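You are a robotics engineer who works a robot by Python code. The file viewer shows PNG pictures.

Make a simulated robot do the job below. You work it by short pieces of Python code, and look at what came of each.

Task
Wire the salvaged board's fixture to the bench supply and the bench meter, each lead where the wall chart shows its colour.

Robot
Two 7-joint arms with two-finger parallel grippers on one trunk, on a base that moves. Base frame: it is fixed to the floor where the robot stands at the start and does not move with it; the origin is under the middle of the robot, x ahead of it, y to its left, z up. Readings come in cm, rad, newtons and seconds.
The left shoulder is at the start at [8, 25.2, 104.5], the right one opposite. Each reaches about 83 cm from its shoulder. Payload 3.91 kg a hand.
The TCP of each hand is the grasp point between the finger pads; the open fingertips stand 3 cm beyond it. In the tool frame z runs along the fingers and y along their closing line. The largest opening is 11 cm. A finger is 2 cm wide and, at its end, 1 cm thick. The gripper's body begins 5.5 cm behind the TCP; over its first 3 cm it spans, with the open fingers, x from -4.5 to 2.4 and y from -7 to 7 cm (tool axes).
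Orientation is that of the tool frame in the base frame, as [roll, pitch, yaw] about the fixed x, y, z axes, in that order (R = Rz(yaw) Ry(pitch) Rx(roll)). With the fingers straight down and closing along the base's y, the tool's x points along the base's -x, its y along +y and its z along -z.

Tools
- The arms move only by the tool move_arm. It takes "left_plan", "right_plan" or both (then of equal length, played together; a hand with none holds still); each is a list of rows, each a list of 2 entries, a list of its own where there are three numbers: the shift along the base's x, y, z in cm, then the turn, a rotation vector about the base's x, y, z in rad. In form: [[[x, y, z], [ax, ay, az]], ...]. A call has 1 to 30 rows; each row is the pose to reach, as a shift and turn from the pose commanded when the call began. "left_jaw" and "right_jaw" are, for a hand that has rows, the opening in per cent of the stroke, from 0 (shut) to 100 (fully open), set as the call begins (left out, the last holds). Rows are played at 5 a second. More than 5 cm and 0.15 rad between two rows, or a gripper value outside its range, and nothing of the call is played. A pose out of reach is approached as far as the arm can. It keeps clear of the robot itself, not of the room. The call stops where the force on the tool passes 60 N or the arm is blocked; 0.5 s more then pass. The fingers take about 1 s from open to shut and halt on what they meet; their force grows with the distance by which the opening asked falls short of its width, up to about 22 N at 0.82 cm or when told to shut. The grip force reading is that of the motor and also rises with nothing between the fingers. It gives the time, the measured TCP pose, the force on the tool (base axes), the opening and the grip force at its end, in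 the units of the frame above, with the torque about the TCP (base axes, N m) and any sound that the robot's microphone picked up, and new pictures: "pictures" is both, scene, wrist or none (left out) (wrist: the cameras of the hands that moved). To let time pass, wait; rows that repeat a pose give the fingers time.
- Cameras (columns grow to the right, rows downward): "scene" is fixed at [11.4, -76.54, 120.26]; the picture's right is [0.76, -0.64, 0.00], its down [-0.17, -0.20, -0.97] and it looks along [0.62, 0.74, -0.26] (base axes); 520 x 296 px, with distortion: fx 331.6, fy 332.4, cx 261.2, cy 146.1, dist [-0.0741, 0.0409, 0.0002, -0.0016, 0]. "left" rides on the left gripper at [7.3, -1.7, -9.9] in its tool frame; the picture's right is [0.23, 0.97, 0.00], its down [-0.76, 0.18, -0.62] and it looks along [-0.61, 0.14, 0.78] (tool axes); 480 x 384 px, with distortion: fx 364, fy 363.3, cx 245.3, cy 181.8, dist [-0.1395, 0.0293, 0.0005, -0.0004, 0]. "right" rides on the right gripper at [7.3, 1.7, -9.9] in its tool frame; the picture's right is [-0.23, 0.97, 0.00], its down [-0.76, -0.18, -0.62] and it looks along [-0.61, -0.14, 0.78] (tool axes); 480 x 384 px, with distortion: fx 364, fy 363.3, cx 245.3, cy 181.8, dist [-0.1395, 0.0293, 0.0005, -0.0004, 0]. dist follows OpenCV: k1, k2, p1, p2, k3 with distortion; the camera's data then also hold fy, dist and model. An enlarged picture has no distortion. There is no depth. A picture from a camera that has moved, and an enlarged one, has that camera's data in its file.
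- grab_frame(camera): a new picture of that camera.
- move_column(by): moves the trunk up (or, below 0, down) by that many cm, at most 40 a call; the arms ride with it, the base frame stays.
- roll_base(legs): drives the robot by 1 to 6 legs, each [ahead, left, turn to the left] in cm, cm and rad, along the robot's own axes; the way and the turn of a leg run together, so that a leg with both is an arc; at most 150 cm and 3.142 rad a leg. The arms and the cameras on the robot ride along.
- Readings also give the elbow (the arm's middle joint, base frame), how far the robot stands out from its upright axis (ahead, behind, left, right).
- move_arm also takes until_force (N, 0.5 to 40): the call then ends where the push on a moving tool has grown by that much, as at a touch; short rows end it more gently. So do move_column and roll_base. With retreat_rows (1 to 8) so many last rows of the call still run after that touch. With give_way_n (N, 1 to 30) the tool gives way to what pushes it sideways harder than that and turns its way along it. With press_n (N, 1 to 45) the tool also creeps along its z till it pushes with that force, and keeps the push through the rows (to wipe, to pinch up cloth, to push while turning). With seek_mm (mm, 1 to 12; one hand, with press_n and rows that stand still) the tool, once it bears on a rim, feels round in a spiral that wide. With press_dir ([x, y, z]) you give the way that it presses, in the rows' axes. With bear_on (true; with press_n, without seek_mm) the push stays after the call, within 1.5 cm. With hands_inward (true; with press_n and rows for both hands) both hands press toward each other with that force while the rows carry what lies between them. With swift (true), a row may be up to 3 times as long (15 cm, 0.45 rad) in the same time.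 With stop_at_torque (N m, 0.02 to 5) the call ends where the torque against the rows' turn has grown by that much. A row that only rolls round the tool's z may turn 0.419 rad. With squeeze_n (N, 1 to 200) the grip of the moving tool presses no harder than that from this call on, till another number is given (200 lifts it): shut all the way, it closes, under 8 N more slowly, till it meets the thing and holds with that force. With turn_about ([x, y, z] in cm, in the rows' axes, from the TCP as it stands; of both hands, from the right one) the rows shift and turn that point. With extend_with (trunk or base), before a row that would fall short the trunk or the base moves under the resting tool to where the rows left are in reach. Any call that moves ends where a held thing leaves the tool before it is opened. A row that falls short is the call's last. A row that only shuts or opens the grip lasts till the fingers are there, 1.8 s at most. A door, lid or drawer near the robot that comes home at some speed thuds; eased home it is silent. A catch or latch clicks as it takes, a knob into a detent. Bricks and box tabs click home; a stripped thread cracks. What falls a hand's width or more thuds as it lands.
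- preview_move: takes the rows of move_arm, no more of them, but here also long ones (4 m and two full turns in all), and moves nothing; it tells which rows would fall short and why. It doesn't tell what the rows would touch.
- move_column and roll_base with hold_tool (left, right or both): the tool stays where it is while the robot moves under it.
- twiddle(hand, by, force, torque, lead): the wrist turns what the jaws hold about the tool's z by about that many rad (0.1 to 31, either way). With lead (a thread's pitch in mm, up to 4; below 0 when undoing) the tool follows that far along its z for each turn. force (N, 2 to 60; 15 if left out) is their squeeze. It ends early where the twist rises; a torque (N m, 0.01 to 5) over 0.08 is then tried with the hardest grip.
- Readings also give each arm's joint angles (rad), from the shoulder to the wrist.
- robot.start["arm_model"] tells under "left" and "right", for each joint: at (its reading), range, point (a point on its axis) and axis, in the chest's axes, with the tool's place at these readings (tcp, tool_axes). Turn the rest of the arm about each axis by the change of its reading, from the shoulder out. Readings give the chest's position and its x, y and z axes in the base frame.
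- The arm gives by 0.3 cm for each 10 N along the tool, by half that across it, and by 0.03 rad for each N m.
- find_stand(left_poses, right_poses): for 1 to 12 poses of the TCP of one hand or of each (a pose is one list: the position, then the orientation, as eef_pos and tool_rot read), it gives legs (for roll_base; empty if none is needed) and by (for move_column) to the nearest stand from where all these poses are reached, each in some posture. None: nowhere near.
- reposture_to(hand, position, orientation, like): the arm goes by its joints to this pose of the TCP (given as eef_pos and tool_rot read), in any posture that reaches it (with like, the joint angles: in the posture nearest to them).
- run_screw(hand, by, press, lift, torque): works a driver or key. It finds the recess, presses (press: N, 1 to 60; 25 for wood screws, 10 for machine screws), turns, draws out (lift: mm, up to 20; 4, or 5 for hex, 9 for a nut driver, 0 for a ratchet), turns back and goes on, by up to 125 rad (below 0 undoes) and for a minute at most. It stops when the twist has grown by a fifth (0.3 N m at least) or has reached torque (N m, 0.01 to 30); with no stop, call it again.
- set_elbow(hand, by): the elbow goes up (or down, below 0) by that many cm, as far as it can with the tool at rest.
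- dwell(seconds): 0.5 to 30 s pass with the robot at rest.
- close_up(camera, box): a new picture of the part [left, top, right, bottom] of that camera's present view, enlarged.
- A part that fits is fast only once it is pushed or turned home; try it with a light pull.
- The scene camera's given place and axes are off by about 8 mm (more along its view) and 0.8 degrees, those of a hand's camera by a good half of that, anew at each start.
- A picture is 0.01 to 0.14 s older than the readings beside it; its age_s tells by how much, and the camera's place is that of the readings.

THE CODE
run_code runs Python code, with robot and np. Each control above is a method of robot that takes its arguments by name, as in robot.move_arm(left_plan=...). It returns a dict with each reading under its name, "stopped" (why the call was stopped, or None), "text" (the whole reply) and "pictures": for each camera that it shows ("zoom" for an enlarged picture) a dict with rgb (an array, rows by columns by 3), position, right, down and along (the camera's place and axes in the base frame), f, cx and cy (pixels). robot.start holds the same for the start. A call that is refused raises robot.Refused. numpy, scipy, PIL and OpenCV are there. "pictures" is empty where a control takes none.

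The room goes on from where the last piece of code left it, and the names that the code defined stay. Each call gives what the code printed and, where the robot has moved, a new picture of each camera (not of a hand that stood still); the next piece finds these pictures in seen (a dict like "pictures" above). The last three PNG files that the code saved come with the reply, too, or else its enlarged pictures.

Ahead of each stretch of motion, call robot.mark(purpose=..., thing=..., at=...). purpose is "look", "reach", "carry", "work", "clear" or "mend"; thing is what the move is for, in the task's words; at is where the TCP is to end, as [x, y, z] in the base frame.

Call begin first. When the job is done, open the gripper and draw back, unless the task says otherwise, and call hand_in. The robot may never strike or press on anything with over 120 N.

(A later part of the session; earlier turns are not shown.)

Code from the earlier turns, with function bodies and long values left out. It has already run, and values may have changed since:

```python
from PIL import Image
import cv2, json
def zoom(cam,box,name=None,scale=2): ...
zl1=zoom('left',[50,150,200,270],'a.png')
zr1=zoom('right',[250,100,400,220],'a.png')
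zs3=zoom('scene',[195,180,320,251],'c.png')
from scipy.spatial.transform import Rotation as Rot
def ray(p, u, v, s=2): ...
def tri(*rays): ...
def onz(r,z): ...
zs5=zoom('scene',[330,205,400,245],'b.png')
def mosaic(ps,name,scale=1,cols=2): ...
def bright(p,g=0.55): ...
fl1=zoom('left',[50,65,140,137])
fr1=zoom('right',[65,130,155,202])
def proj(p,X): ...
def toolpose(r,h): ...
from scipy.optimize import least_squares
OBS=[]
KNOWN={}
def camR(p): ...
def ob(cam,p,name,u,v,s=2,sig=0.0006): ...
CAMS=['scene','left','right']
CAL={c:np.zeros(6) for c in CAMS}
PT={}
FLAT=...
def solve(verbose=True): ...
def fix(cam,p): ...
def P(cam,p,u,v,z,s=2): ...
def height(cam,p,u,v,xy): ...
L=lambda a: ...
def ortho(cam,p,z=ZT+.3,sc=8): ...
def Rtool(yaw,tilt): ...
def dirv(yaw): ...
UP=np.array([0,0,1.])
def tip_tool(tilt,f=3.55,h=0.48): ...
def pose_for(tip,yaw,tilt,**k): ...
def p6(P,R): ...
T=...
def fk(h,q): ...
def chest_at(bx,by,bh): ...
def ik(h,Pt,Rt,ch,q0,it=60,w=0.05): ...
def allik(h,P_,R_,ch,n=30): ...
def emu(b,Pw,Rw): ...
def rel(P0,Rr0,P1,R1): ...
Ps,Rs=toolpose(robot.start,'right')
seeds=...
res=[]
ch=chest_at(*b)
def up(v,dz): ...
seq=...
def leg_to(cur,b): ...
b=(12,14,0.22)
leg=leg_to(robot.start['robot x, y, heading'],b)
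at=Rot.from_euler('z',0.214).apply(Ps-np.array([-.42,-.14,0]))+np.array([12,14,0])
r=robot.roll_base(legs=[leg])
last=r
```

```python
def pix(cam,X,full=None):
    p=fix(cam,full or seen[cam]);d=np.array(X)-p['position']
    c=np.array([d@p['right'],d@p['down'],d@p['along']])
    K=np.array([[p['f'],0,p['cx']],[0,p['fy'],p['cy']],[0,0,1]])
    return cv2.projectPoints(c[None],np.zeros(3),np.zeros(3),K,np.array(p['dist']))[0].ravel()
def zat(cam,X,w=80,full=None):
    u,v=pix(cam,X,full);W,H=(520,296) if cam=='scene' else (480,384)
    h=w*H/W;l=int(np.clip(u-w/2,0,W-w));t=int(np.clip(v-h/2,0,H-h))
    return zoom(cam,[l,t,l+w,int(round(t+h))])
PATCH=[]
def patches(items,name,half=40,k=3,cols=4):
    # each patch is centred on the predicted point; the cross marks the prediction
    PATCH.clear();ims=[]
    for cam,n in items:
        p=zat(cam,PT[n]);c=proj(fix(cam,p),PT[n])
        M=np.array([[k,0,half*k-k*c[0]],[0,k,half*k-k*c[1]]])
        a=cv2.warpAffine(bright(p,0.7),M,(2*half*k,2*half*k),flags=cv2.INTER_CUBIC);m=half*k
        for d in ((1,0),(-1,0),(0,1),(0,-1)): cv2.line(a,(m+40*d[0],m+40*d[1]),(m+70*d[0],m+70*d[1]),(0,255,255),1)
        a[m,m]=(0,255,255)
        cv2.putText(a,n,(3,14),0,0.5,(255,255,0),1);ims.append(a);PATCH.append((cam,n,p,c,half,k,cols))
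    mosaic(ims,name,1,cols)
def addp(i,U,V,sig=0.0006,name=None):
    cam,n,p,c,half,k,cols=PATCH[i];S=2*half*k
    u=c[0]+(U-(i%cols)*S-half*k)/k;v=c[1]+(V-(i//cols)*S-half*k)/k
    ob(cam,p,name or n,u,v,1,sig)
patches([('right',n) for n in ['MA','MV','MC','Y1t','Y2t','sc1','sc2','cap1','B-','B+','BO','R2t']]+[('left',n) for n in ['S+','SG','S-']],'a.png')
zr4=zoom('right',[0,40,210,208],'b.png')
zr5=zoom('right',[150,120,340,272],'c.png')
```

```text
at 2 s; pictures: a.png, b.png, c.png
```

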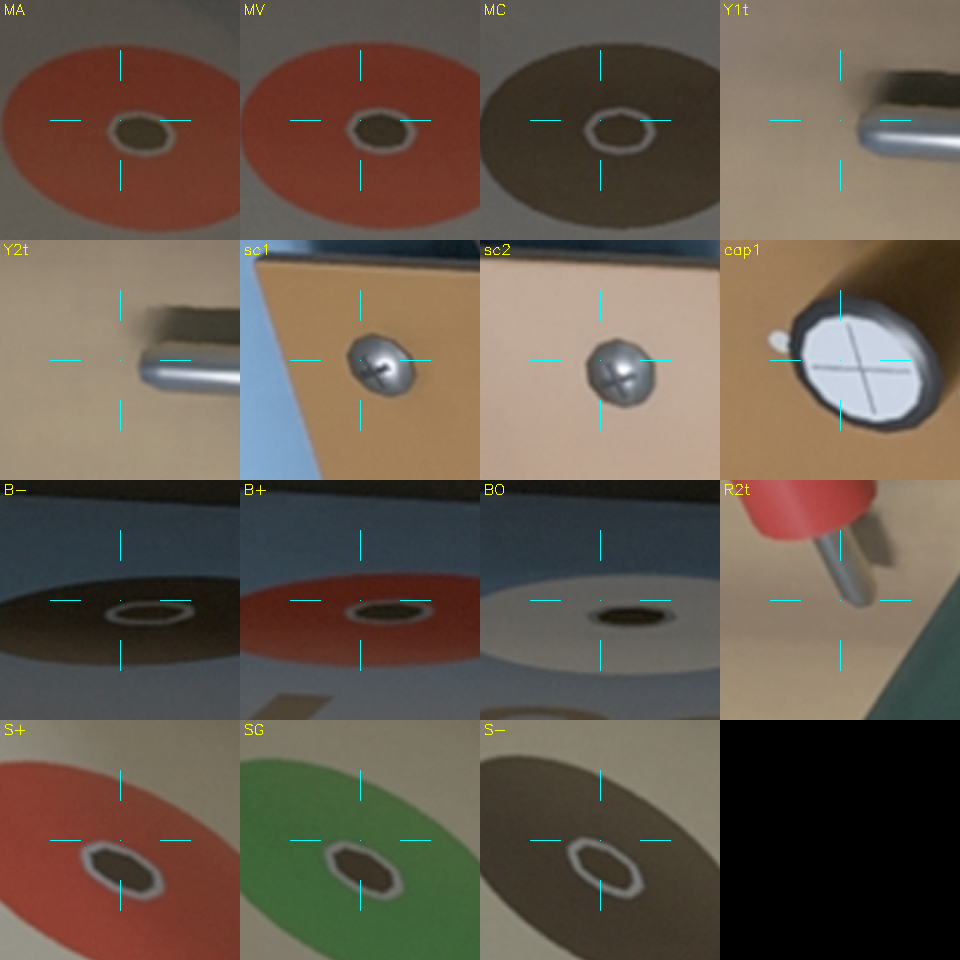

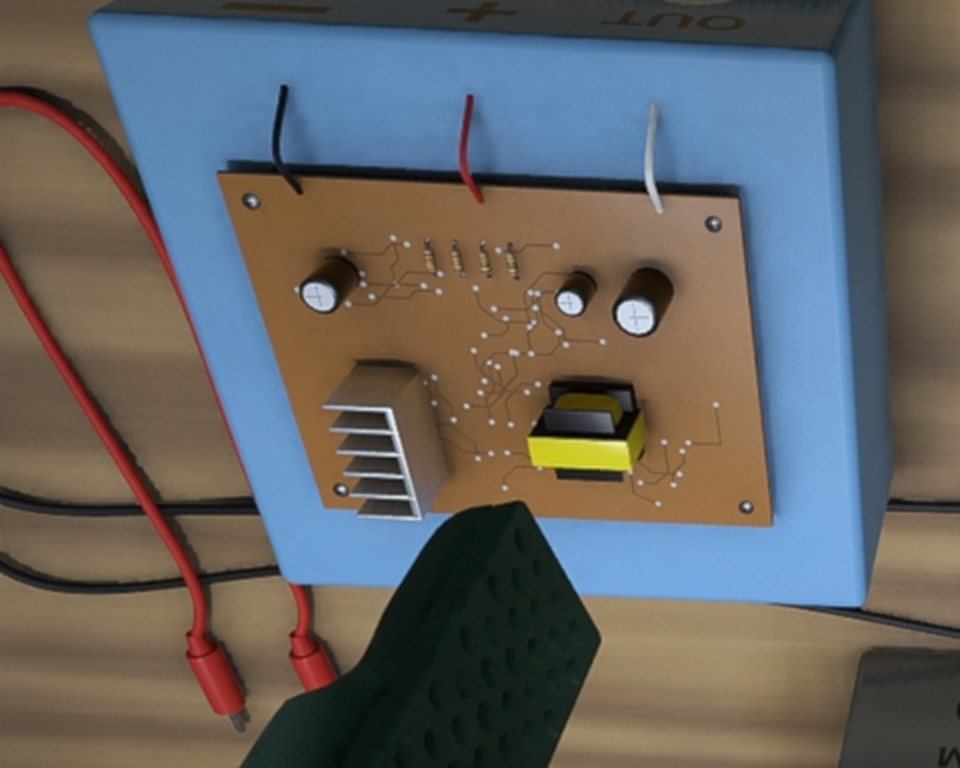

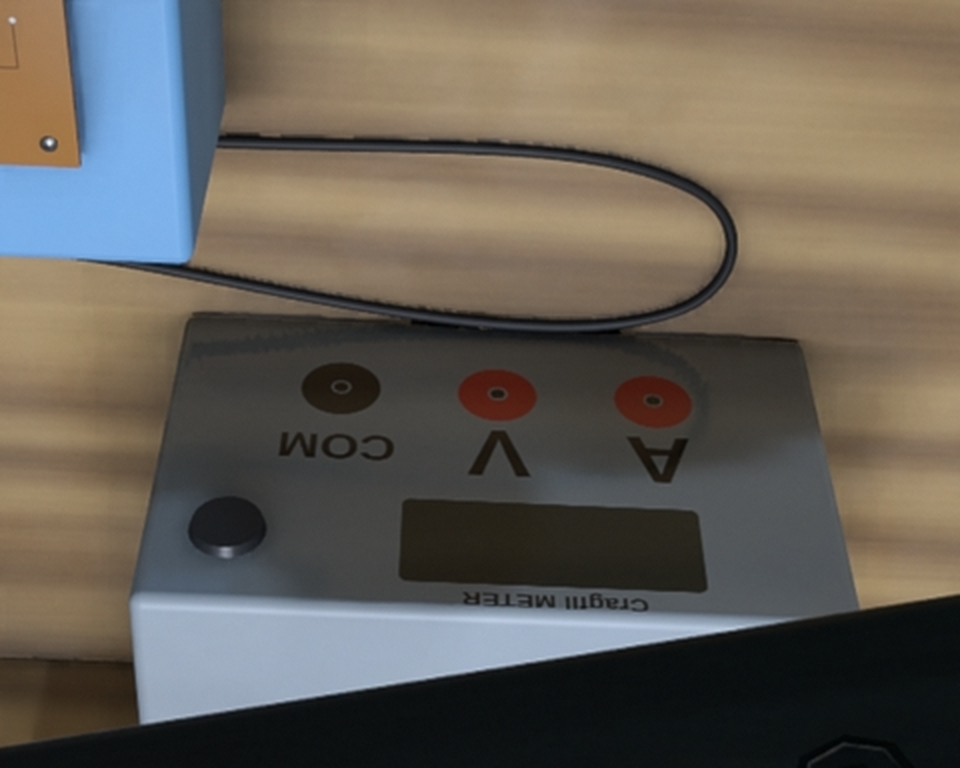

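```python
for i,uv in enumerate([(141,133),(381,131),(619,131),(861,133),(142,369),(377,368),(617,377),(862,370),(150,613),(389,612),(632,616),(862,601),(122,870),(364,870),(605,868)]): addp(i,*uv,sig=0.0008)
solve()
def cur(h='right'): return toolpose(last,h)
Pr,Rr=cur();Pl,Rl=cur('left')
Rb=Rot.from_euler('z',0.213)
for d in [(-17,27,-6),(-20,28,-10),(-15,25,-4)]:
    print(d,robot.preview_move(left_plan=[[list(Rb.apply(d)),[0,0,0.3]]])['text'])
print('R2 rear',P('right',zr4,197,637,PT['R2t'][2]),P('scene',zs5,462,321,PT['R2t'][2]))
print('heatsink',tri(ray(fix('right',zr4),324,406),ray(fix('scene',zs3),683,47)))
```

```text
scene [0.39 0.06 0.17] [ 0.14  0.57 -0.11] +- [0.13 0.11 0.2 ] [0.09 0.08 0.12]
left [-0.02  0.05 -0.02] [0.16 0.05 0.18] +- [0.04 0.04 0.04] [0.13 0.1  0.07]
right [ 0.76 -0.26 -0.76] [ 0.05 -0.23  0.19] +- [0.04 0.05 0.04] [0.14 0.11 0.05]
B+ [ 54.86 -17.54  83.24] [0.09 0.07 0.06]
B- [ 54.5  -22.33  83.24] [0.09 0.07 0.06]
BO [ 55.19 -12.74  83.24] [0.09 0.07 0.06]
K1t [ 70.81 -47.61  80.27] [0.16 0.12 0.09]
K2t [ 74.79 -47.96  80.26] [0.18 0.12 0.09]
MA [81.27  2.83 83.22] [0.11 0.08 0.09]
MC [80.53 -6.74 83.22] [0.11 0.08 0.09]
MV [80.91 -1.96 83.22] [0.11 0.08 0.09]
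R1t [ 83.63 -33.16  80.27] [0.23 0.14 0.09]
R2t [ 83.65 -37.17  80.26] [0.16 0.13 0.09]
S+ [77.57 26.63 83.33] [0.09 0.06 0.09]
S- [78.71 36.14 83.34] [0.09 0.07 0.1 ]
SG [78.13 31.38 83.33] [0.09 0.07 0.09]
Y1e [56.62  0.86 80.27] [0.09 0.08 0.09]
Y1t [56.2  -4.12 80.26] [0.08 0.06 0.08]
Y2e [60.56  0.54 80.27] [0.09 0.08 0.09]
Y2t [60.15 -4.45 80.27] [0.08 0.06 0.09]
cap1 [ 60.62 -21.96  89.94] [0.08 0.07 0.06]
sc1 [ 58.69 -23.65  88.48] [0.09 0.07 0.06]
sc2 [ 59.5  -12.02  88.48] [0.08 0.06 0.06]
big right fright1-1 [-0.03 -3.52]
(-17, 27, -6) every row is in reach
(-20, 28, -10) every row is in reach
(-15, 25, -4) every row is in reach
R2 rear [ 78.83 -37.04  80.26] [ 78.69 -37.13  80.26]
heatsink (array([ 63.42, -22.54,  90.67]), [0.09, 0.09])
at 2 s; pictures: scene
```

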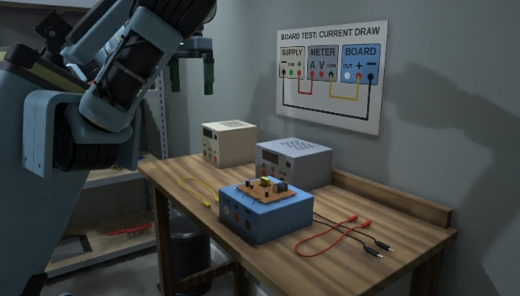

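```python
from scipy.interpolate import PchipInterpolator, CubicSpline
def path(h,wps,step=4.0,astep=0.12,n=None,nmin=2):
    P0,Rr0=cur(h)
    X=[np.zeros(6)]+[np.r_[p-P0,Rot.from_matrix(R@Rr0.T).as_rotvec()] for p,R in wps]
    X=np.array(X);d=np.diff(X,axis=0)
    s=np.r_[0,np.cumsum(np.maximum(np.linalg.norm(d[:,:3],axis=1)/step,np.linalg.norm(d[:,3:],axis=1)/astep)+1e-6)]
    f=PchipInterpolator(s,X)
    ss=np.linspace(0,s[-1],400);dd=np.diff(f(ss),axis=0)
    a=np.r_[0,np.cumsum(np.maximum(np.linalg.norm(dd[:,:3],axis=1)/step,np.linalg.norm(dd[:,3:],axis=1)/astep)+1e-9)]
    def prof(n): return np.minimum(1,np.minimum(np.arange(1,n+1),np.arange(n,0,-1))/2.5)
    if n is None:
        n=nmin
        while prof(n).sum()<a[-1] and n<30:n+=1
    v=prof(n);Y=f(np.interp(np.cumsum(v)/v.sum()*a[-1],a,ss))
    return [[[float(x) for x in y[:3]],[float(x) for x in y[3:]]] for y in Y]
def show(r,h='right'):
    print('t',r['time_s'],'stop',r['stopped'],'pos',r[h+'_eef_pos'],'rot',r[h+'_tool_rot'],'F',r[h+'_force'],'M',r[h+'_moment'],'w',r[h+'_grip_width'],'gf',r[h+'_gripper_force'],'q',r[h+'_joint angles'],'el',r[h+'_elbow'])
    std=('time_s','left_','right_','trunk travel','robot x','stands out','chest ')
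    for l in r['text'].split('\n'):
        if not l.startswith(std) or 'mean' in l: print('   |',l)
def go(wps,jaw=None,step=4.0,astep=0.12,n=None,**k):
    global last
    a=dict(right_plan=path('right',wps,step,astep,n),**k)
    if jaw is not None:a['right_jaw']=jaw
    last=robot.move_arm(**a);show(last);return last
def mark(purpose,thing,P_): robot.mark(purpose=purpose,thing=thing,at=[round(float(x),1) for x in P_])
G=pose_for(PT['R2t'],-1,30);H=up(G,4.5)
mid=(np.array([70,-29,101.]),Rtool(2,22))
rows=path('right',[mid,H]);print(len(rows))
lrows=path('left',[(Pl+Rb.apply([-20,28,-10]),Rot.from_euler('z',0.3).as_matrix()@Rl)],n=len(rows))
pv=robot.preview_move(right_plan=rows,left_plan=lrows)['text'];print(pv)
if pv.startswith('every'):
    mark('reach','red lead',H[0])
    last=robot.move_arm(right_plan=rows,left_plan=lrows,right_jaw=29);show(last);print(H[0],p6(*H))
```

```text
16
every row is in reach
t 5.8 stop None pos [79.53, -37.05, 87.33] rot [-3.141, 0.523, 3.123] F [-1.1, 0.1, 0.0] M [0.02, -0.01, 0.0] w 3.22 gf 0.1 q [-0.023, 1.813, 0.347, 1.426, -1.445, 0.826, -2.911] el [39.79, -38.9, 110.37]
   | left joints allow a turn about the tool's z of: [1.047, -4.887]
   | right joints allow a turn about the tool's z of: [6.283, 0.0]
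[ 79.46 -37.09  87.38] [79.46280640328334, -37.0926263589592, 87.38126439879585, 3.141592653589793, 0.5235987755982991, 3.12413936106985]
at 6 s; pictures: scene, right, left
```

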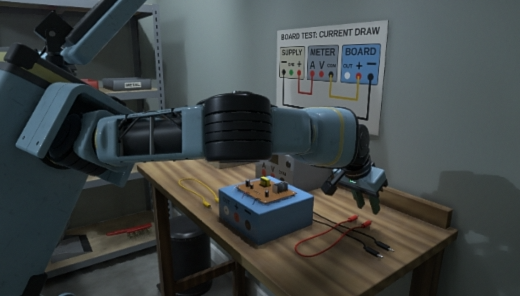

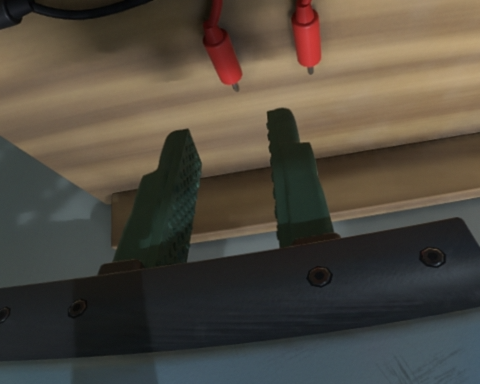

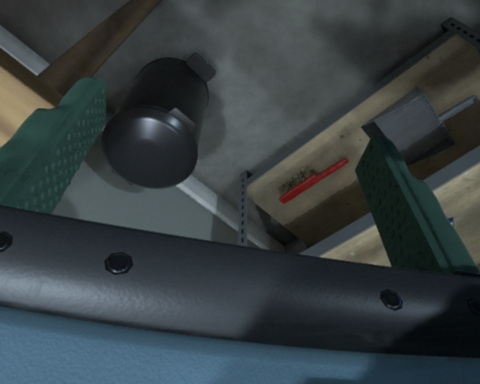

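```python
PLUG=dict(pl=1.4,pr=0.18,bl=2.8,br=0.62)
def ring(c,d,r,n=24):
    a=np.cross(d,UP);a/=np.linalg.norm(a);b=np.cross(d,a);t=np.linspace(0,2*np.pi,n,endpoint=False)
    return c+r*(np.outer(np.cos(t),a)+np.outer(np.sin(t),b))
def projs(p,X): return np.array([proj(p,x) for x in X])
def drawplug(a,q,tip,d,s,col=(0,255,255)):
    for (l0,r0,l1,r1) in [(0,PLUG['pr']*.5,0.15,PLUG['pr']),(0.15,PLUG['pr'],PLUG['pl'],PLUG['pr']),(PLUG['pl'],PLUG['br'],PLUG['pl']+PLUG['bl'],PLUG['br'])]:
        uv=(projs(q,np.r_[ring(tip-l0*d,d,r0),ring(tip-l1*d,d,r1)])+.5)*s-.5
        cv2.polylines(a,[cv2.convexHull((uv*8).astype(np.int32))],True,col,1,cv2.LINE_AA,3)
def view(cam,p,name=None,plugs=(),pts=(),s=2,g=0.7):
    a=cv2.resize(bright(p,g),None,fx=s,fy=s,interpolation=cv2.INTER_CUBIC);q=fix(cam,p)
    for tip,d in plugs: drawplug(a,q,np.array(tip),d,s)
    for X in pts:
        c=(proj(q,X)+.5)*s-.5;cv2.drawMarker(a,(int(round(c[0])),int(round(c[1]))),(255,0,255),0,9,1)
    if name:Image.fromarray(a).save(name)
    return a
h1=zoom('right',[190,0,330,112]);view('right',h1,'a.png',[(PT['R2t'],dirv(-1)),(PT['R1t'],dirv(-1))])
h2=zat('scene',PT['R2t']+[-4,0,5],130);Pr,Rr=cur()
view('scene',h2,'b.png',pts=[Pr+Rr@np.array(v) for v in [(1,-2.6,3),(-1,-2.6,3),(1,1.6,3),(2.4,-7,-5.5),(-4.5,-7,-5.5)]])
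patches([('right','R1t'),('right','R2t')],'c.png',half=60,k=3,cols=2)
```

```text
at 6 s; pictures: a.png, b.png, c.png
```

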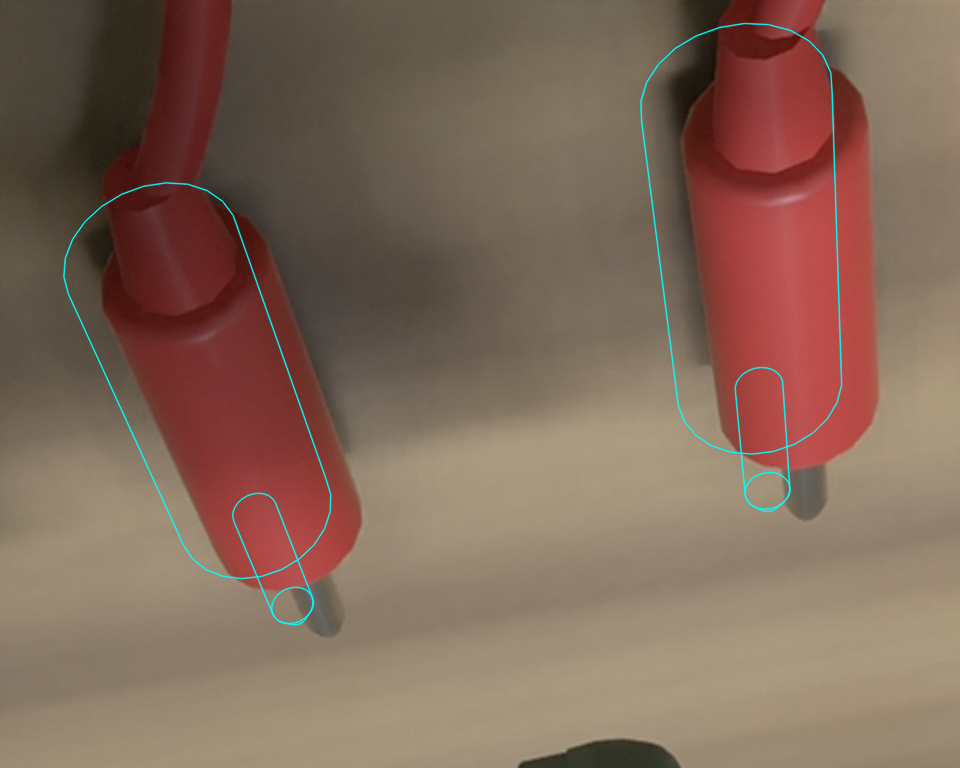

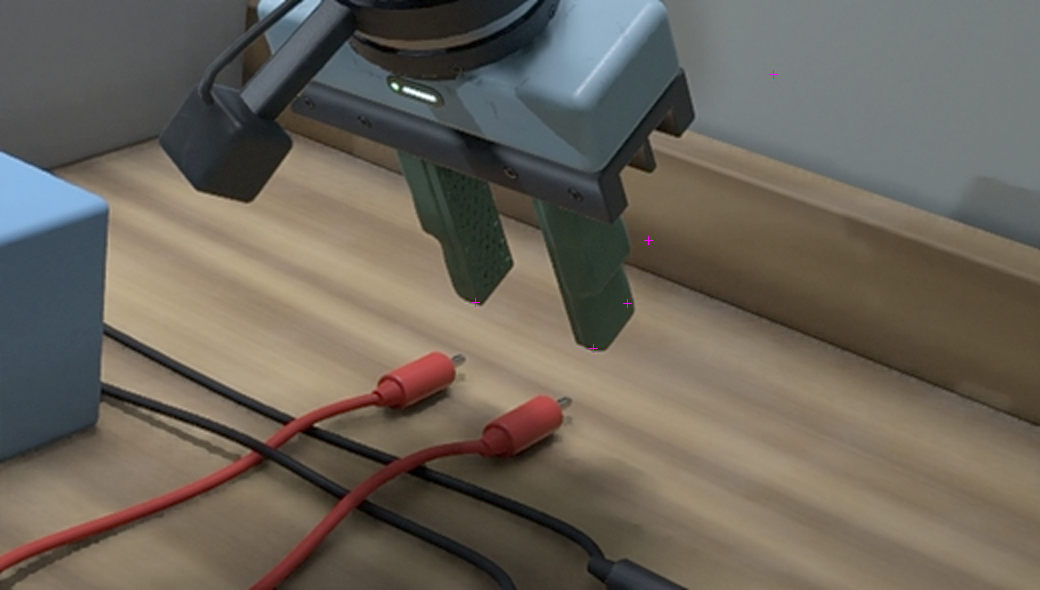

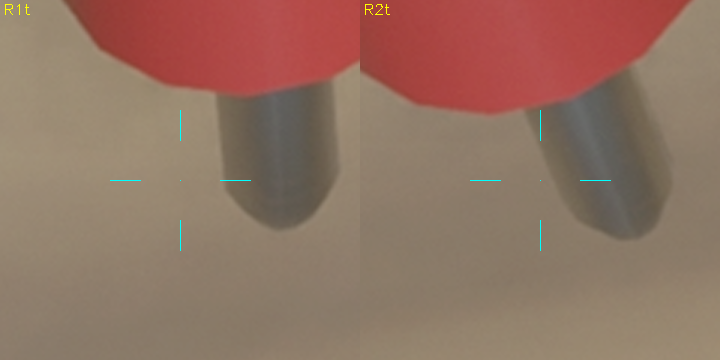

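```python
addp(0,279,192,0.001);addp(1,622,202,0.001)
w=last['right_grip_width']/2
h3=zoom('right',[160,90,310,210]);view('right',h3,'a.png',pts=[Pr+Rr@np.array([sx*.95,sy*w,3]) for sx in (1,-1) for sy in (1,-1)])
h4=zat('scene',Pr+Rr@np.array([0,0,3]),60);view('scene',h4,'b.png',pts=[Pr+Rr@np.array([sx*.95,sy*w,3]) for sx in (1,-1) for sy in (1,-1)])
print(h3['position'],Pr+Rr@np.array([7.3,1.7,-9.9]),Rr.T@(h3['position']-Pr)); print(Rs.T@(zr1['position']-Ps))
print((Rr.T@camR(h3)).round(4).tolist());print((Rs.T@camR(zr1)).round(4).tolist())
P1,R1_=toolpose(r,'right');print(R1_.T@(zr4['position']-P1))
```

```text
[ 68.24 -35.11  92.28] [ 68.3  -35.13  92.26] [ 7.34  1.72 -9.95]
[ 7.41  1.59 -9.83]
[[-0.227, -0.7615, -0.6071], [0.9739, -0.1769, -0.1422], [0.0009, -0.6235, 0.7818]]
[[-0.2287, -0.7607, -0.6075], [0.9735, -0.1779, -0.1436], [0.0011, -0.6242, 0.7812]]
[ 7.35  1.72 -9.83]
at 6 s; pictures: a.png, b.png
```

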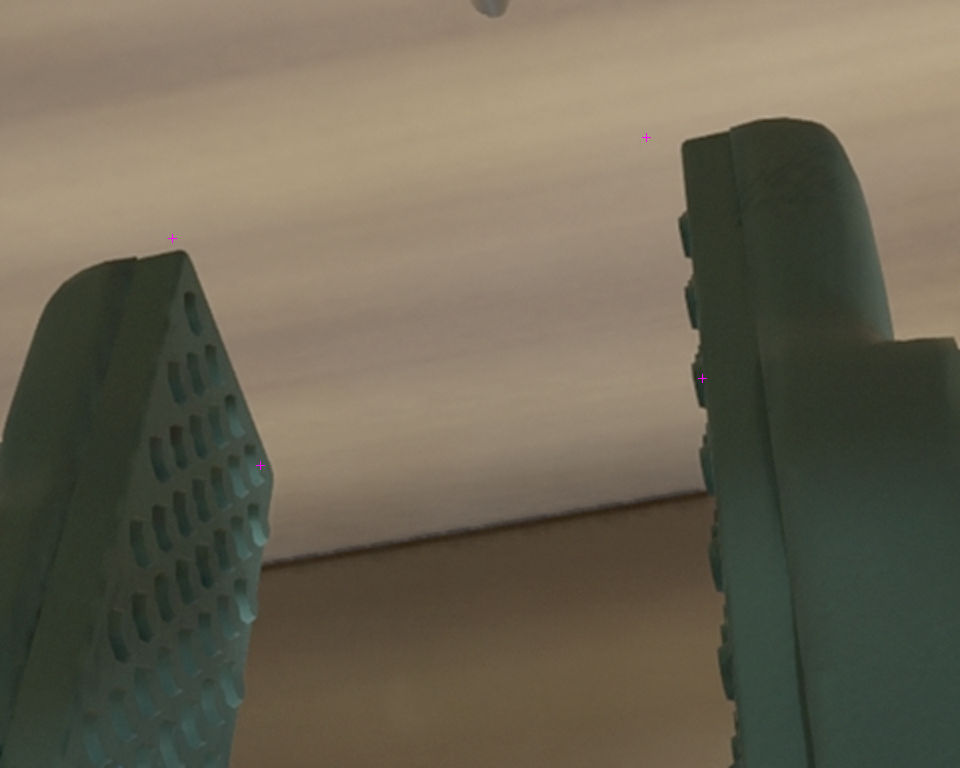

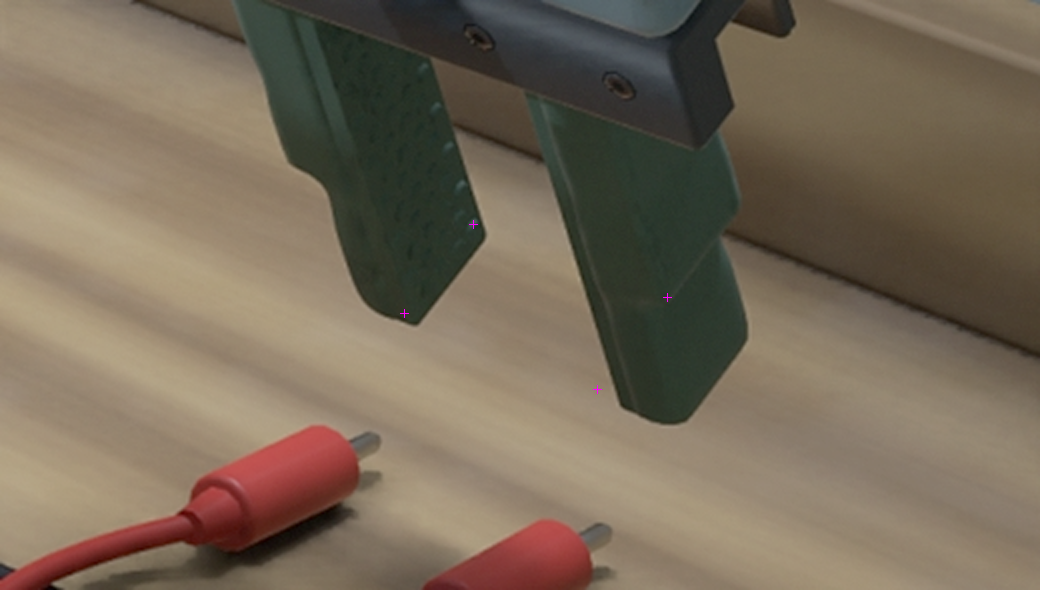

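```python
COFF={'right':np.array([7.33,1.71,-9.88]),'left':np.array([7.33,-1.71,-9.88])}
CROT={'right':Rr.T@camR(h3)}
Pl0,Rl0=toolpose(robot.start,'left');CROT['left']=Rl0.T@camR(zl1)
def tool_from_cam(h,p):
    R=camR(p)@CROT[h].T;return np.array(p['position'])-R@COFF[h],R
KNOWN['sfr11']=KNOWN['fright11'].copy();KNOWN['sfr1-1']=KNOWN['fright1-1'].copy();KNOWN['sfl1-1']=KNOWN['fleft1-1'].copy()
OBS[:]=[o if not(o[0]=='scene' and o[5][0]=='f') else o[:5]+('sf'+o[5][1]+o[5].replace('fright','').replace('fleft',''),0.0015) for o in OBS]
OBS[:]=[o for o in OBS if not(o[0]=='right' and o[5]=='fright1-1')]
for h,p in (('left',fl1),('right',fr1)):
    Pc,Rc=tool_from_cam(h,p)
    for sy in (-1,1):
        for sx in (1,-1): KNOWN[f'f{h}{sy}{sx}']=Pc+Rc@np.array([sx*0.95,sy*5.56,3])
Pc,Rc=tool_from_cam('right',h3)
for n,sx,sy,uv,uv2 in [('a',1,-1,(183,250),(621,406)),('b',-1,-1,(273,472),None),('c',1,1,(681,143),(416,325)),('d',-1,1,None,(486,238))]:
    KNOWN['f2'+n]=Pc+Rc@np.array([sx*.95,sy*(w+.06),3])
    if uv:ob('right',h3,'f2'+n,*uv,sig=0.002)
    if uv2:ob('scene',h4,'f2'+n,*uv2,sig=0.001)
def solve(verbose=True,only=None):
    names=sorted({o[5] for o in OBS if o[5] not in KNOWN})
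    views=sorted({tuple(o[1]) for o in OBS if o[0]!='scene'})
    x0=np.concatenate([CAL[c] for c in CAMS]+[PT[n] for n in names]+[np.zeros(6*len(views))])
    idx={n:18+3*i for i,n in enumerate(names)};v0=18+3*len(names)
    ci=np.array([CAMS.index(o[0]) for o in OBS]);pos=np.array([o[1] for o in OBS]);RR=np.array([o[2] for o in OBS]);uv=np.array([o[3:5] for o in OBS]);sg=np.array([o[6] for o in OBS])
    kn=np.array([o[5] in KNOWN for o in OBS]);KX=np.array([KNOWN.get(o[5],np.zeros(3)) for o in OBS]);pi=np.array([0 if o[5] in KNOWN else names.index(o[5]) for o in OBS])
    vi=np.array([views.index(tuple(o[1])) if o[0]!='scene' else 0 for o in OBS]);vm=((ci>0)&~kn)[:,None]
    def res(x):
        C=x[:18].reshape(3,6);V=x[v0:].reshape(-1,6)[vi]*vm
        X=np.where(kn[:,None],KX,x[18:v0].reshape(-1,3)[pi])
        d=X-pos-V[:,:3];d=d-np.cross(V[:,3:],d)
        d=np.einsum('nij,ni->nj',RR,d)-C[ci,:3];d=np.einsum('nij,ni->nj',Rot.from_rotvec(C[:,3:]).as_matrix()[ci],d)
        r=list(((d[:,:2]/d[:,2:]-uv)/sg[:,None]).ravel())
        for i,c in enumerate(CAMS):
            k=1 if c=='scene' else 0.55
            r+=list(C[i,:3]/(0.7*k))+list(C[i,3:]/(0.012*k))
        for g in FLAT:
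            z=np.array([x[idx[n]+2] for n in g if n in idx]); r+=list((z-z.mean())/0.03)
        r+=list((x[v0:].reshape(-1,6)/np.array([.06]*3+[.001]*3)).ravel())
        return np.array(r)
    s=least_squares(res,x0,loss='soft_l1',f_scale=2,x_scale='jac')
    sd=np.sqrt(np.diag(np.linalg.pinv(s.jac.T@s.jac)))
    for i,c in enumerate(CAMS):
        CAL[c]=s.x[6*i:6*i+6]
        if verbose: print(c,CAL[c][:3],np.degrees(CAL[c][3:]),'+-',sd[6*i:6*i+3],np.degrees(sd[6*i+3:6*i+6]))
    for n in names:
        PT[n]=s.x[idx[n]:idx[n]+3]
        if verbose and (only is None or n in only): print(n,PT[n],sd[idx[n]:idx[n]+3])
    if verbose:
        for v,e in zip(views,s.x[v0:].reshape(-1,6)): print('view',np.array(v),e[:3],e[3:]*1000)
    r=res(s.x);print('cost',s.cost)
    for k,o in enumerate(OBS):
        if np.hypot(*r[2*k:2*k+2])>2.5: print('big',o[0],o[5],r[2*k:2*k+2])
solve()
view('right',h1,'a.png',[(PT['R2t'],dirv(-1)),(PT['R1t'],dirv(-1))]);
```

```text
scene [0.23 0.02 0.64] [ 0.18  0.57 -0.2 ] +- [0.15 0.15 0.1 ] [0.11 0.1  0.06]
left [ 0.24  0.17 -0.26] [ 0.31 -0.15  0.07] +- [0.05 0.05 0.04] [0.16 0.14 0.08]
right [ 0.57 -0.28 -0.89] [ 0.   -0.07  0.31] +- [0.03 0.03 0.04] [0.1  0.09 0.09]
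B+ [ 54.74 -17.51  83.49] [0.05 0.05 0.06]
B- [ 54.38 -22.29  83.49] [0.05 0.05 0.06]
BO [ 55.07 -12.73  83.48] [0.06 0.05 0.06]
K1t [ 70.5  -47.41  80.6 ] [0.1  0.06 0.06]
K2t [ 74.47 -47.76  80.6 ] [0.11 0.06 0.06]
MA [81.09  2.81 83.49] [0.09 0.07 0.08]
MC [80.34 -6.76 83.5 ] [0.08 0.06 0.07]
MV [80.73 -1.98 83.49] [0.09 0.07 0.08]
R1t [ 83.3  -33.    80.59] [0.1  0.06 0.06]
R2t [ 83.34 -36.99  80.59] [0.09 0.05 0.06]
S+ [77.45 26.62 83.44] [0.12 0.1  0.12]
S- [78.58 36.14 83.43] [0.13 0.13 0.13]
SG [78.   31.38 83.43] [0.12 0.11 0.13]
Y1e [56.46  0.85 80.6 ] [0.08 0.07 0.07]
Y1t [56.05 -4.13 80.59] [0.06 0.05 0.06]
Y2e [60.39  0.53 80.6 ] [0.08 0.07 0.07]
Y2t [59.99 -4.46 80.6 ] [0.06 0.05 0.07]
cap1 [ 60.46 -21.94  90.16] [0.06 0.04 0.06]
sc1 [ 58.54 -23.61  88.72] [0.05 0.04 0.05]
sc2 [ 59.36 -12.03  88.73] [0.05 0.05 0.05]
view [ 28.12 -23.01 124.8 ] [0.01 0.04 0.  ] [0.53 0.01 0.19]
view [ 44.38   7.43 122.55] [ 0.03 -0.04  0.02] [-0.3  -0.17 -0.14]
view [ 45.01  -2.35 124.82] [-0.02  0.01  0.02] [-0.49 -0.15  0.2 ]
view [ 54.5   30.65 122.49] [-0.01  0.   -0.01] [ 0.05  0.22 -0.03]
view [ 68.24 -35.11  92.28] [ 0.01 -0.01  0.01] [-0.02 -0.1  -0.05]
cost 16.65241114336891
at 6 s; pictures: a.png
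```

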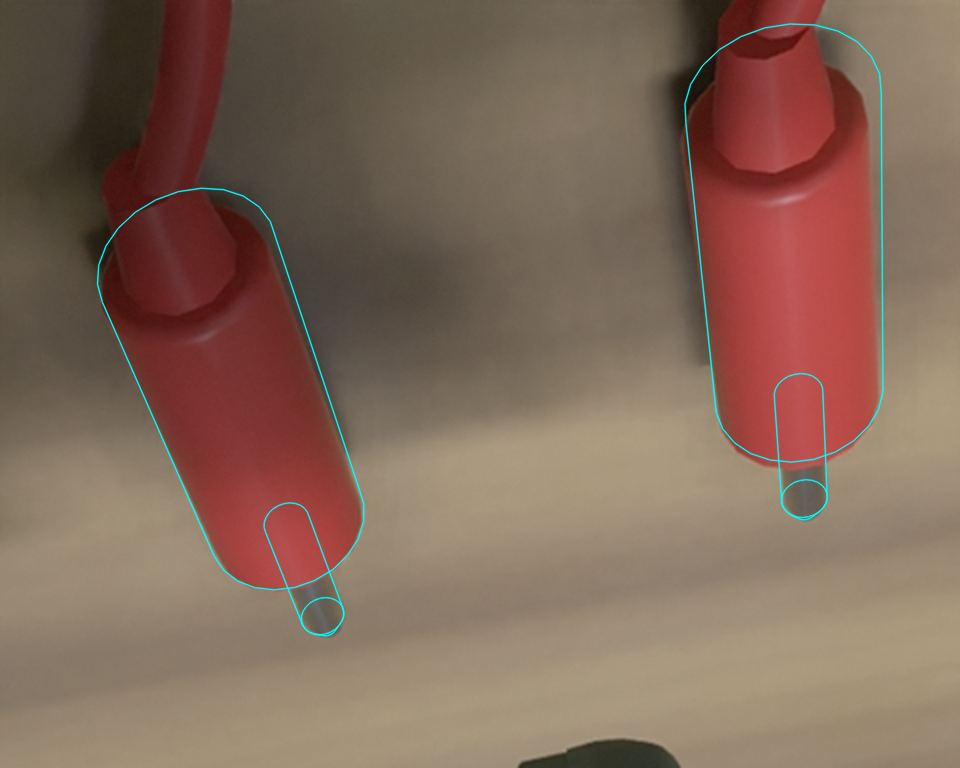

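```python
PLUG.update(pl=1.35,bl=2.75,br=0.6,pr=0.175);ZT=80.0
def cur(h='right'):
    p=robot.grab_frame(camera=h)['pictures'][h]
    Pc,Rc=tool_from_cam(h,p)
    return 0.7*Pc+0.3*np.array(last[h+'_eef_pos']),Rc
G=pose_for(PT['R2t'],-0.3,30,f=3.5,h=0.5)
mark('reach','red lead',G[0])
go([G],step=1.5,until_force=6);print(G[0],cur()[0])
if last['stopped'] is None:
    last=robot.move_arm(right_plan=[[[0,0,0],[0,0,0]]],right_jaw=0);show(last)
g1=zoom('right',[170,70,310,182]);view('right',g1,'a.png',[(PT['R2t'],dirv(-.3))])
g2=zat('scene',PT['R2t']+[-2,0,0.5],60);view('scene',g2,'b.png',[(PT['R2t'],dirv(-.3))]);
```

```text
t 7.8 stop None pos [79.19, -36.95, 83.24] rot [-3.141, 0.523, 3.139] F [1.2, -1.0, -0.2] M [0.0, 0.01, 0.02] w 3.22 gf 0.0 q [-0.131, 1.815, 0.337, 1.424, -1.431, 0.707, -2.925] el [40.51, -38.31, 109.43]
   | right joints allow a turn about the tool's z of: [6.283, 0.0]
[ 79.2  -36.97  83.19] [ 79.05 -37.02  83.18]
t 8.3 stop None pos [79.19, -36.94, 83.25] rot [-3.141, 0.523, 3.139] F [0.3, -0.2, 0.7] M [0.0, -0.01, 0.0] w 1.08 gf 22.1 q [-0.131, 1.815, 0.337, 1.424, -1.431, 0.707, -2.925] el [40.51, -38.31, 109.43]
   | left_mean force: [0.06, -0.29, 0.11]
   | right_mean force: [0.06, -0.31, 0.21]
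   | right joints allow a turn about the tool's z of: [6.283, 0.0]
at 9 s; pictures: scene, right, a.png, b.png
```

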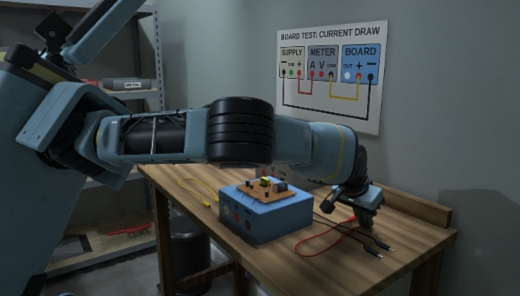

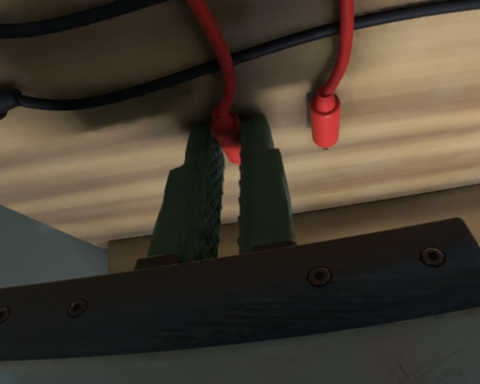

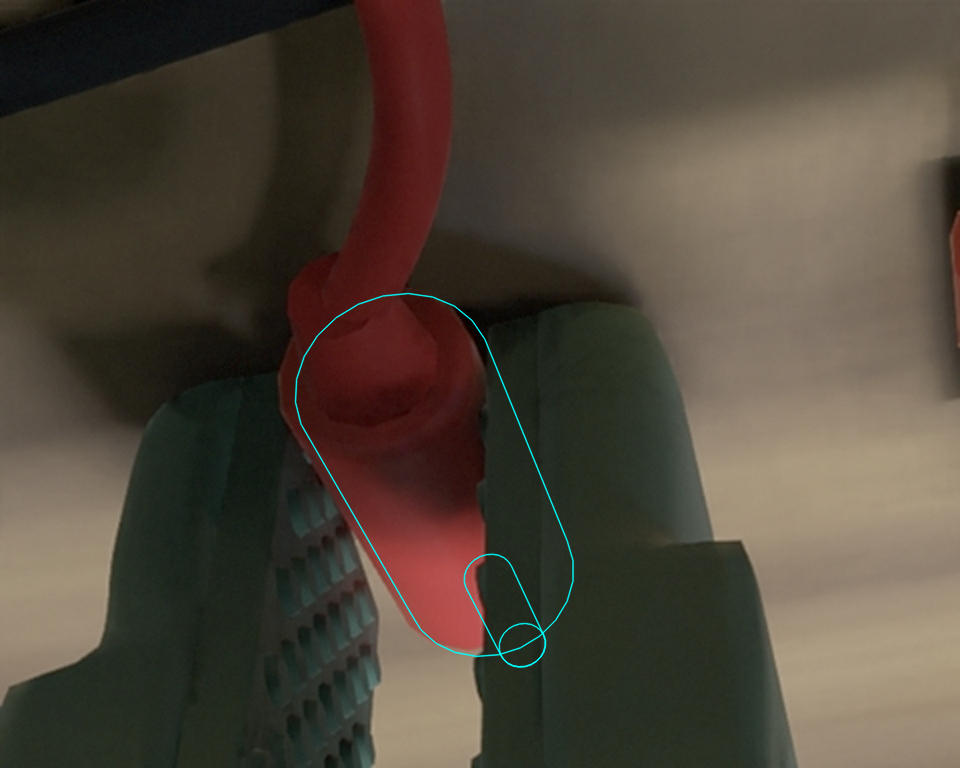

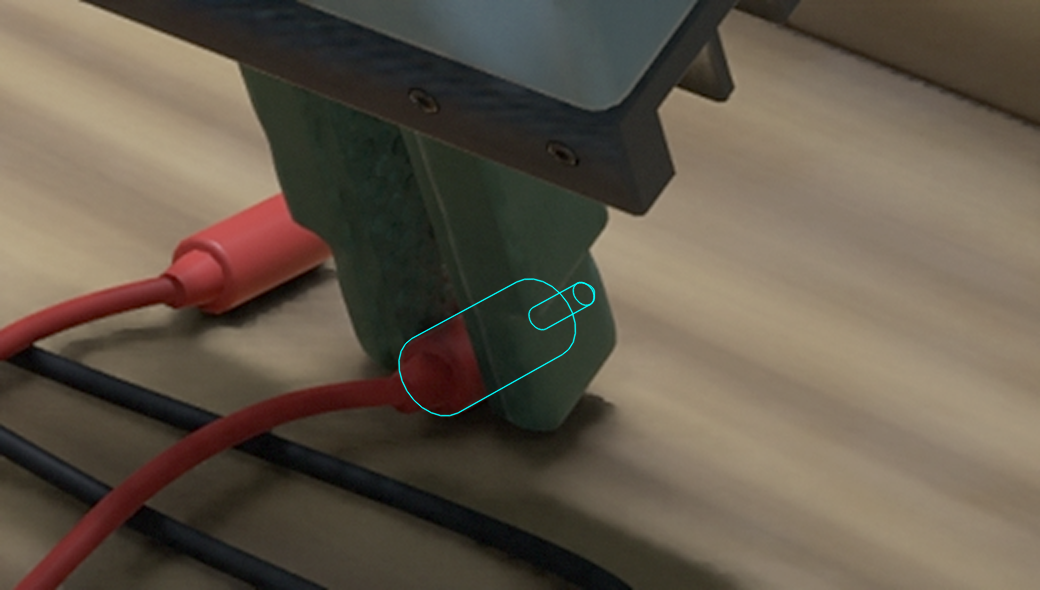

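```python
def cur(h='right'):
    p=robot.grab_frame(camera=h)['pictures'][h]
    Pc,Rc=tool_from_cam(h,p)
    return 0.45*Pc+0.55*np.array(last[h+'_eef_pos']),Rc
Pc,Rc=tool_from_cam('right',g1)
TIP=Rc.T@(PT['R2t']-Pc);print(TIP,tip_tool(30,3.5,0.5));TIP[1]=0
def tp(tip,yaw,tilt=30):
    R=Rtool(yaw,tilt);return np.array(tip,float)-R@TIP,R
YM,YS,YB=-4.5,-6.8,-4.1
wps=[tp([83.6,-36.3,86],-2),tp([84.5,-25,94.5],-4),tp([84,-12,95.3],YM),tp([79.3,-2,93.5],YM),tp(PT['MA']-1.8*dirv(YM)+3*UP,YM),tp(PT['MA']-1.5*dirv(YM),YM)]
rows=path('right',wps,step=3);pv=robot.preview_move(right_plan=rows)['text'];print(len(rows),pv)
if pv.startswith('every'):
    mark('carry','red lead',wps[-1][0]);go(wps,step=3);print(wps[-1][0])
    def held(p,cam='right'):
        Pc,Rc=tool_from_cam('right',p) if cam=='right' else cur()
        return (Pc+Rc@TIP,Rc@AX)
    AX=Rtool(0,30).T@np.array([1,0,0.])
    i1=zoom('right',[110,70,310,230]);view('right',i1,'a.png',[held(i1)],[PT['MA'],PT['MV'],PT['MC']])
    zoom('scene',[280,180,420,260],'b.png')
```

```text
[-2.47  0.05  4.39] [-2.28  0.    4.32]
21 every row is in reach
t 13.2 stop None pos [75.06, 3.18, 86.16] rot [3.136, 0.53, 3.06] F [-1.1, -1.1, 0.9] M [-0.11, 0.04, 0.01] w 1.08 gf 21.7 q [-0.588, 2.433, 0.981, 1.913, -1.953, 1.133, -1.532] el [54.85, -22.9, 113.41]
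   | right joints allow a turn about the tool's z of: [4.712, -1.396]
[75.27  3.26 86.05]
at 14 s; pictures: scene, right, a.png, b.png
```

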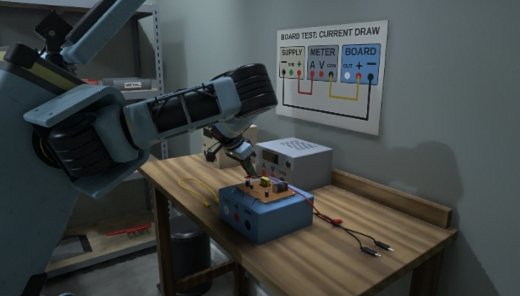

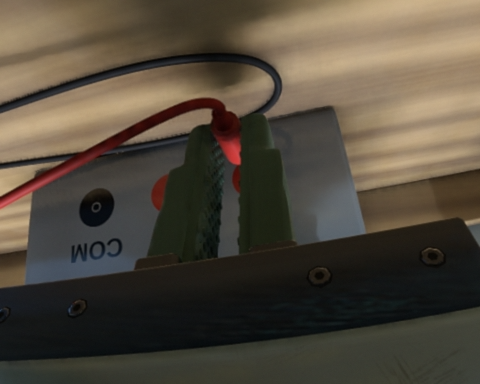

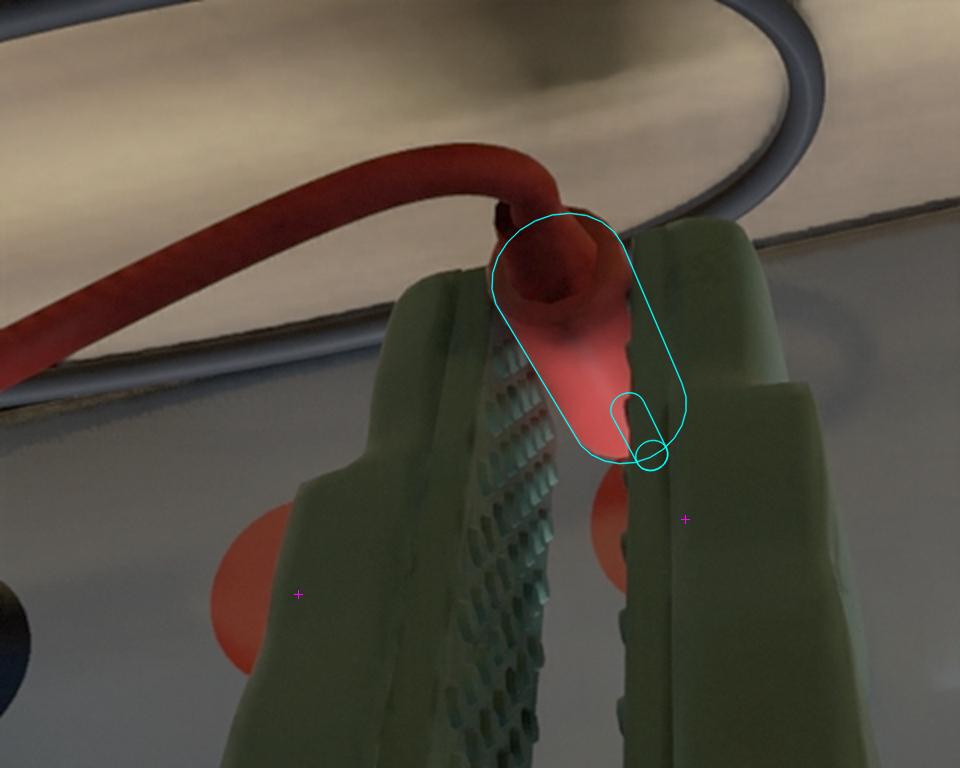

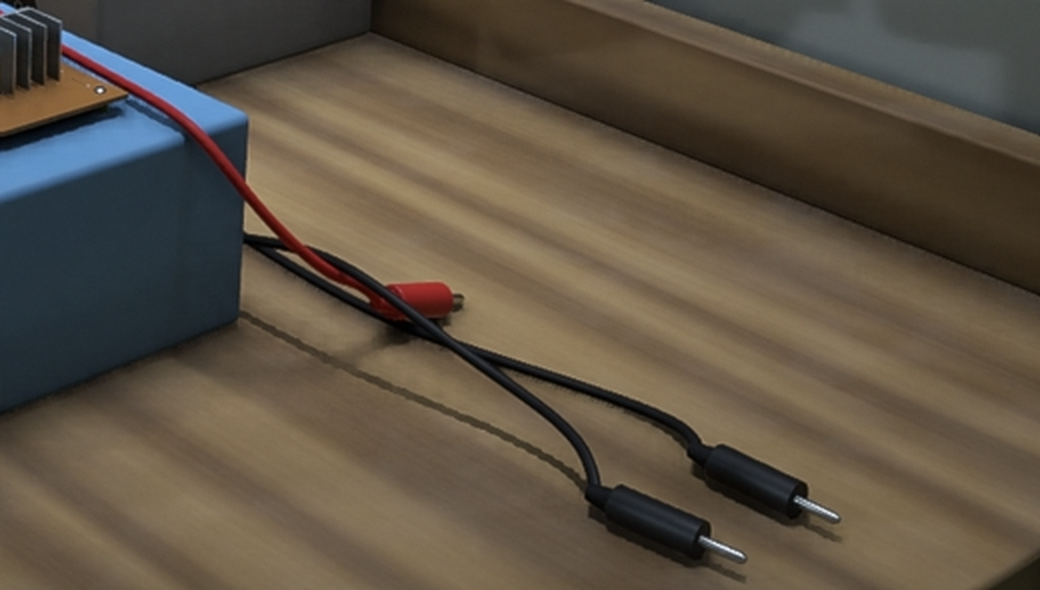

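```python
zoom('scene',[230,150,345,230],'a.png')
def disc(c,yaw,r): return ring(np.array(c),dirv(yaw),r,60)
def viewd(p,name,socks,yaw,r=1.17,plug=True,off=np.zeros(3)):
    a=view('right',p,None,[held(p)] if plug else [],[PT[n]+off for n in socks]);q=fix('right',p)
    for n in socks:
        for c in (projs(q,disc(PT[n]+off+0.03*dirv(yaw),yaw,r))+.5)*2-.5: cv2.circle(a,(int(round(c[0])),int(round(c[1]))),1,(0,255,0),-1)
    Image.fromarray(a).save(name)
i1=zoom('right',[65,90,275,258]);viewd(i1,'b.png',['MA','MV','MC'],YM)
print(tool_from_cam('right',i1)[0],held(i1),i1['age_s'],p6(*tool_from_cam('right',i1)))
patches([('right','MC')],'c.png',half=130,k=2,cols=1)
```

```text
[75.02  3.25 86.  ] (array([79.36,  2.93, 83.46]), array([ 1.  , -0.08,  0.01])) 0.024 [75.02297760039187, 3.2538905371397635, 85.99835482893936, 3.137291083965595, 0.5294344266254942, 3.06254994782376]
at 14 s; pictures: a.png, b.png, c.png
```

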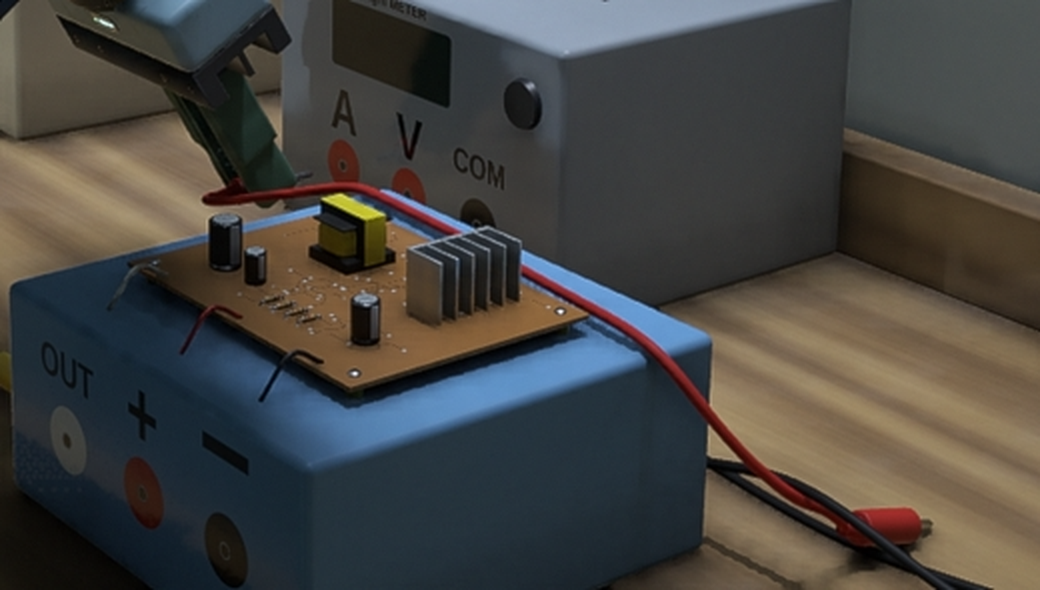

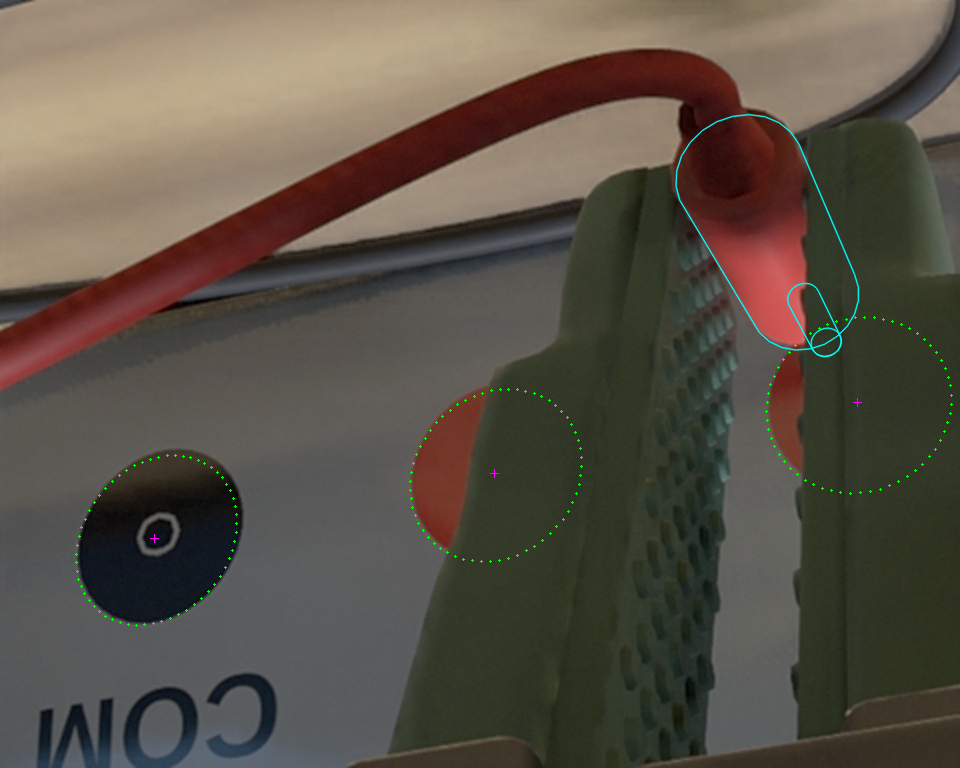

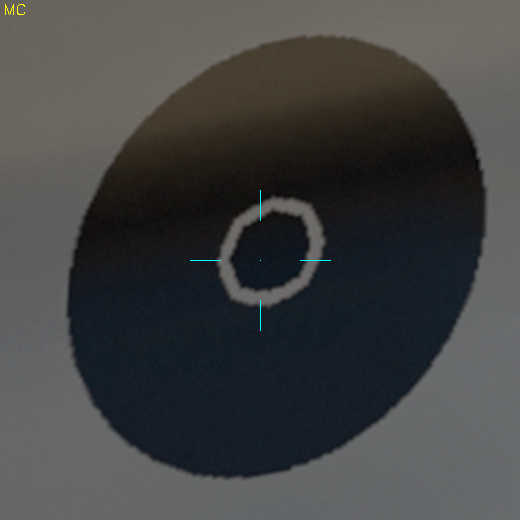

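```python
addp(0,271,251,0.0008)
s1=zat('scene',PT['MA']-2*dirv(YM),50);view('scene',s1,'a.png',[held(s1,'scene')],[PT['MA']]);print(held(s1,'scene'))
```

```text
(array([79.38,  2.89, 83.55]), array([ 1.  , -0.08,  0.01]))
at 14 s; pictures: a.png
```

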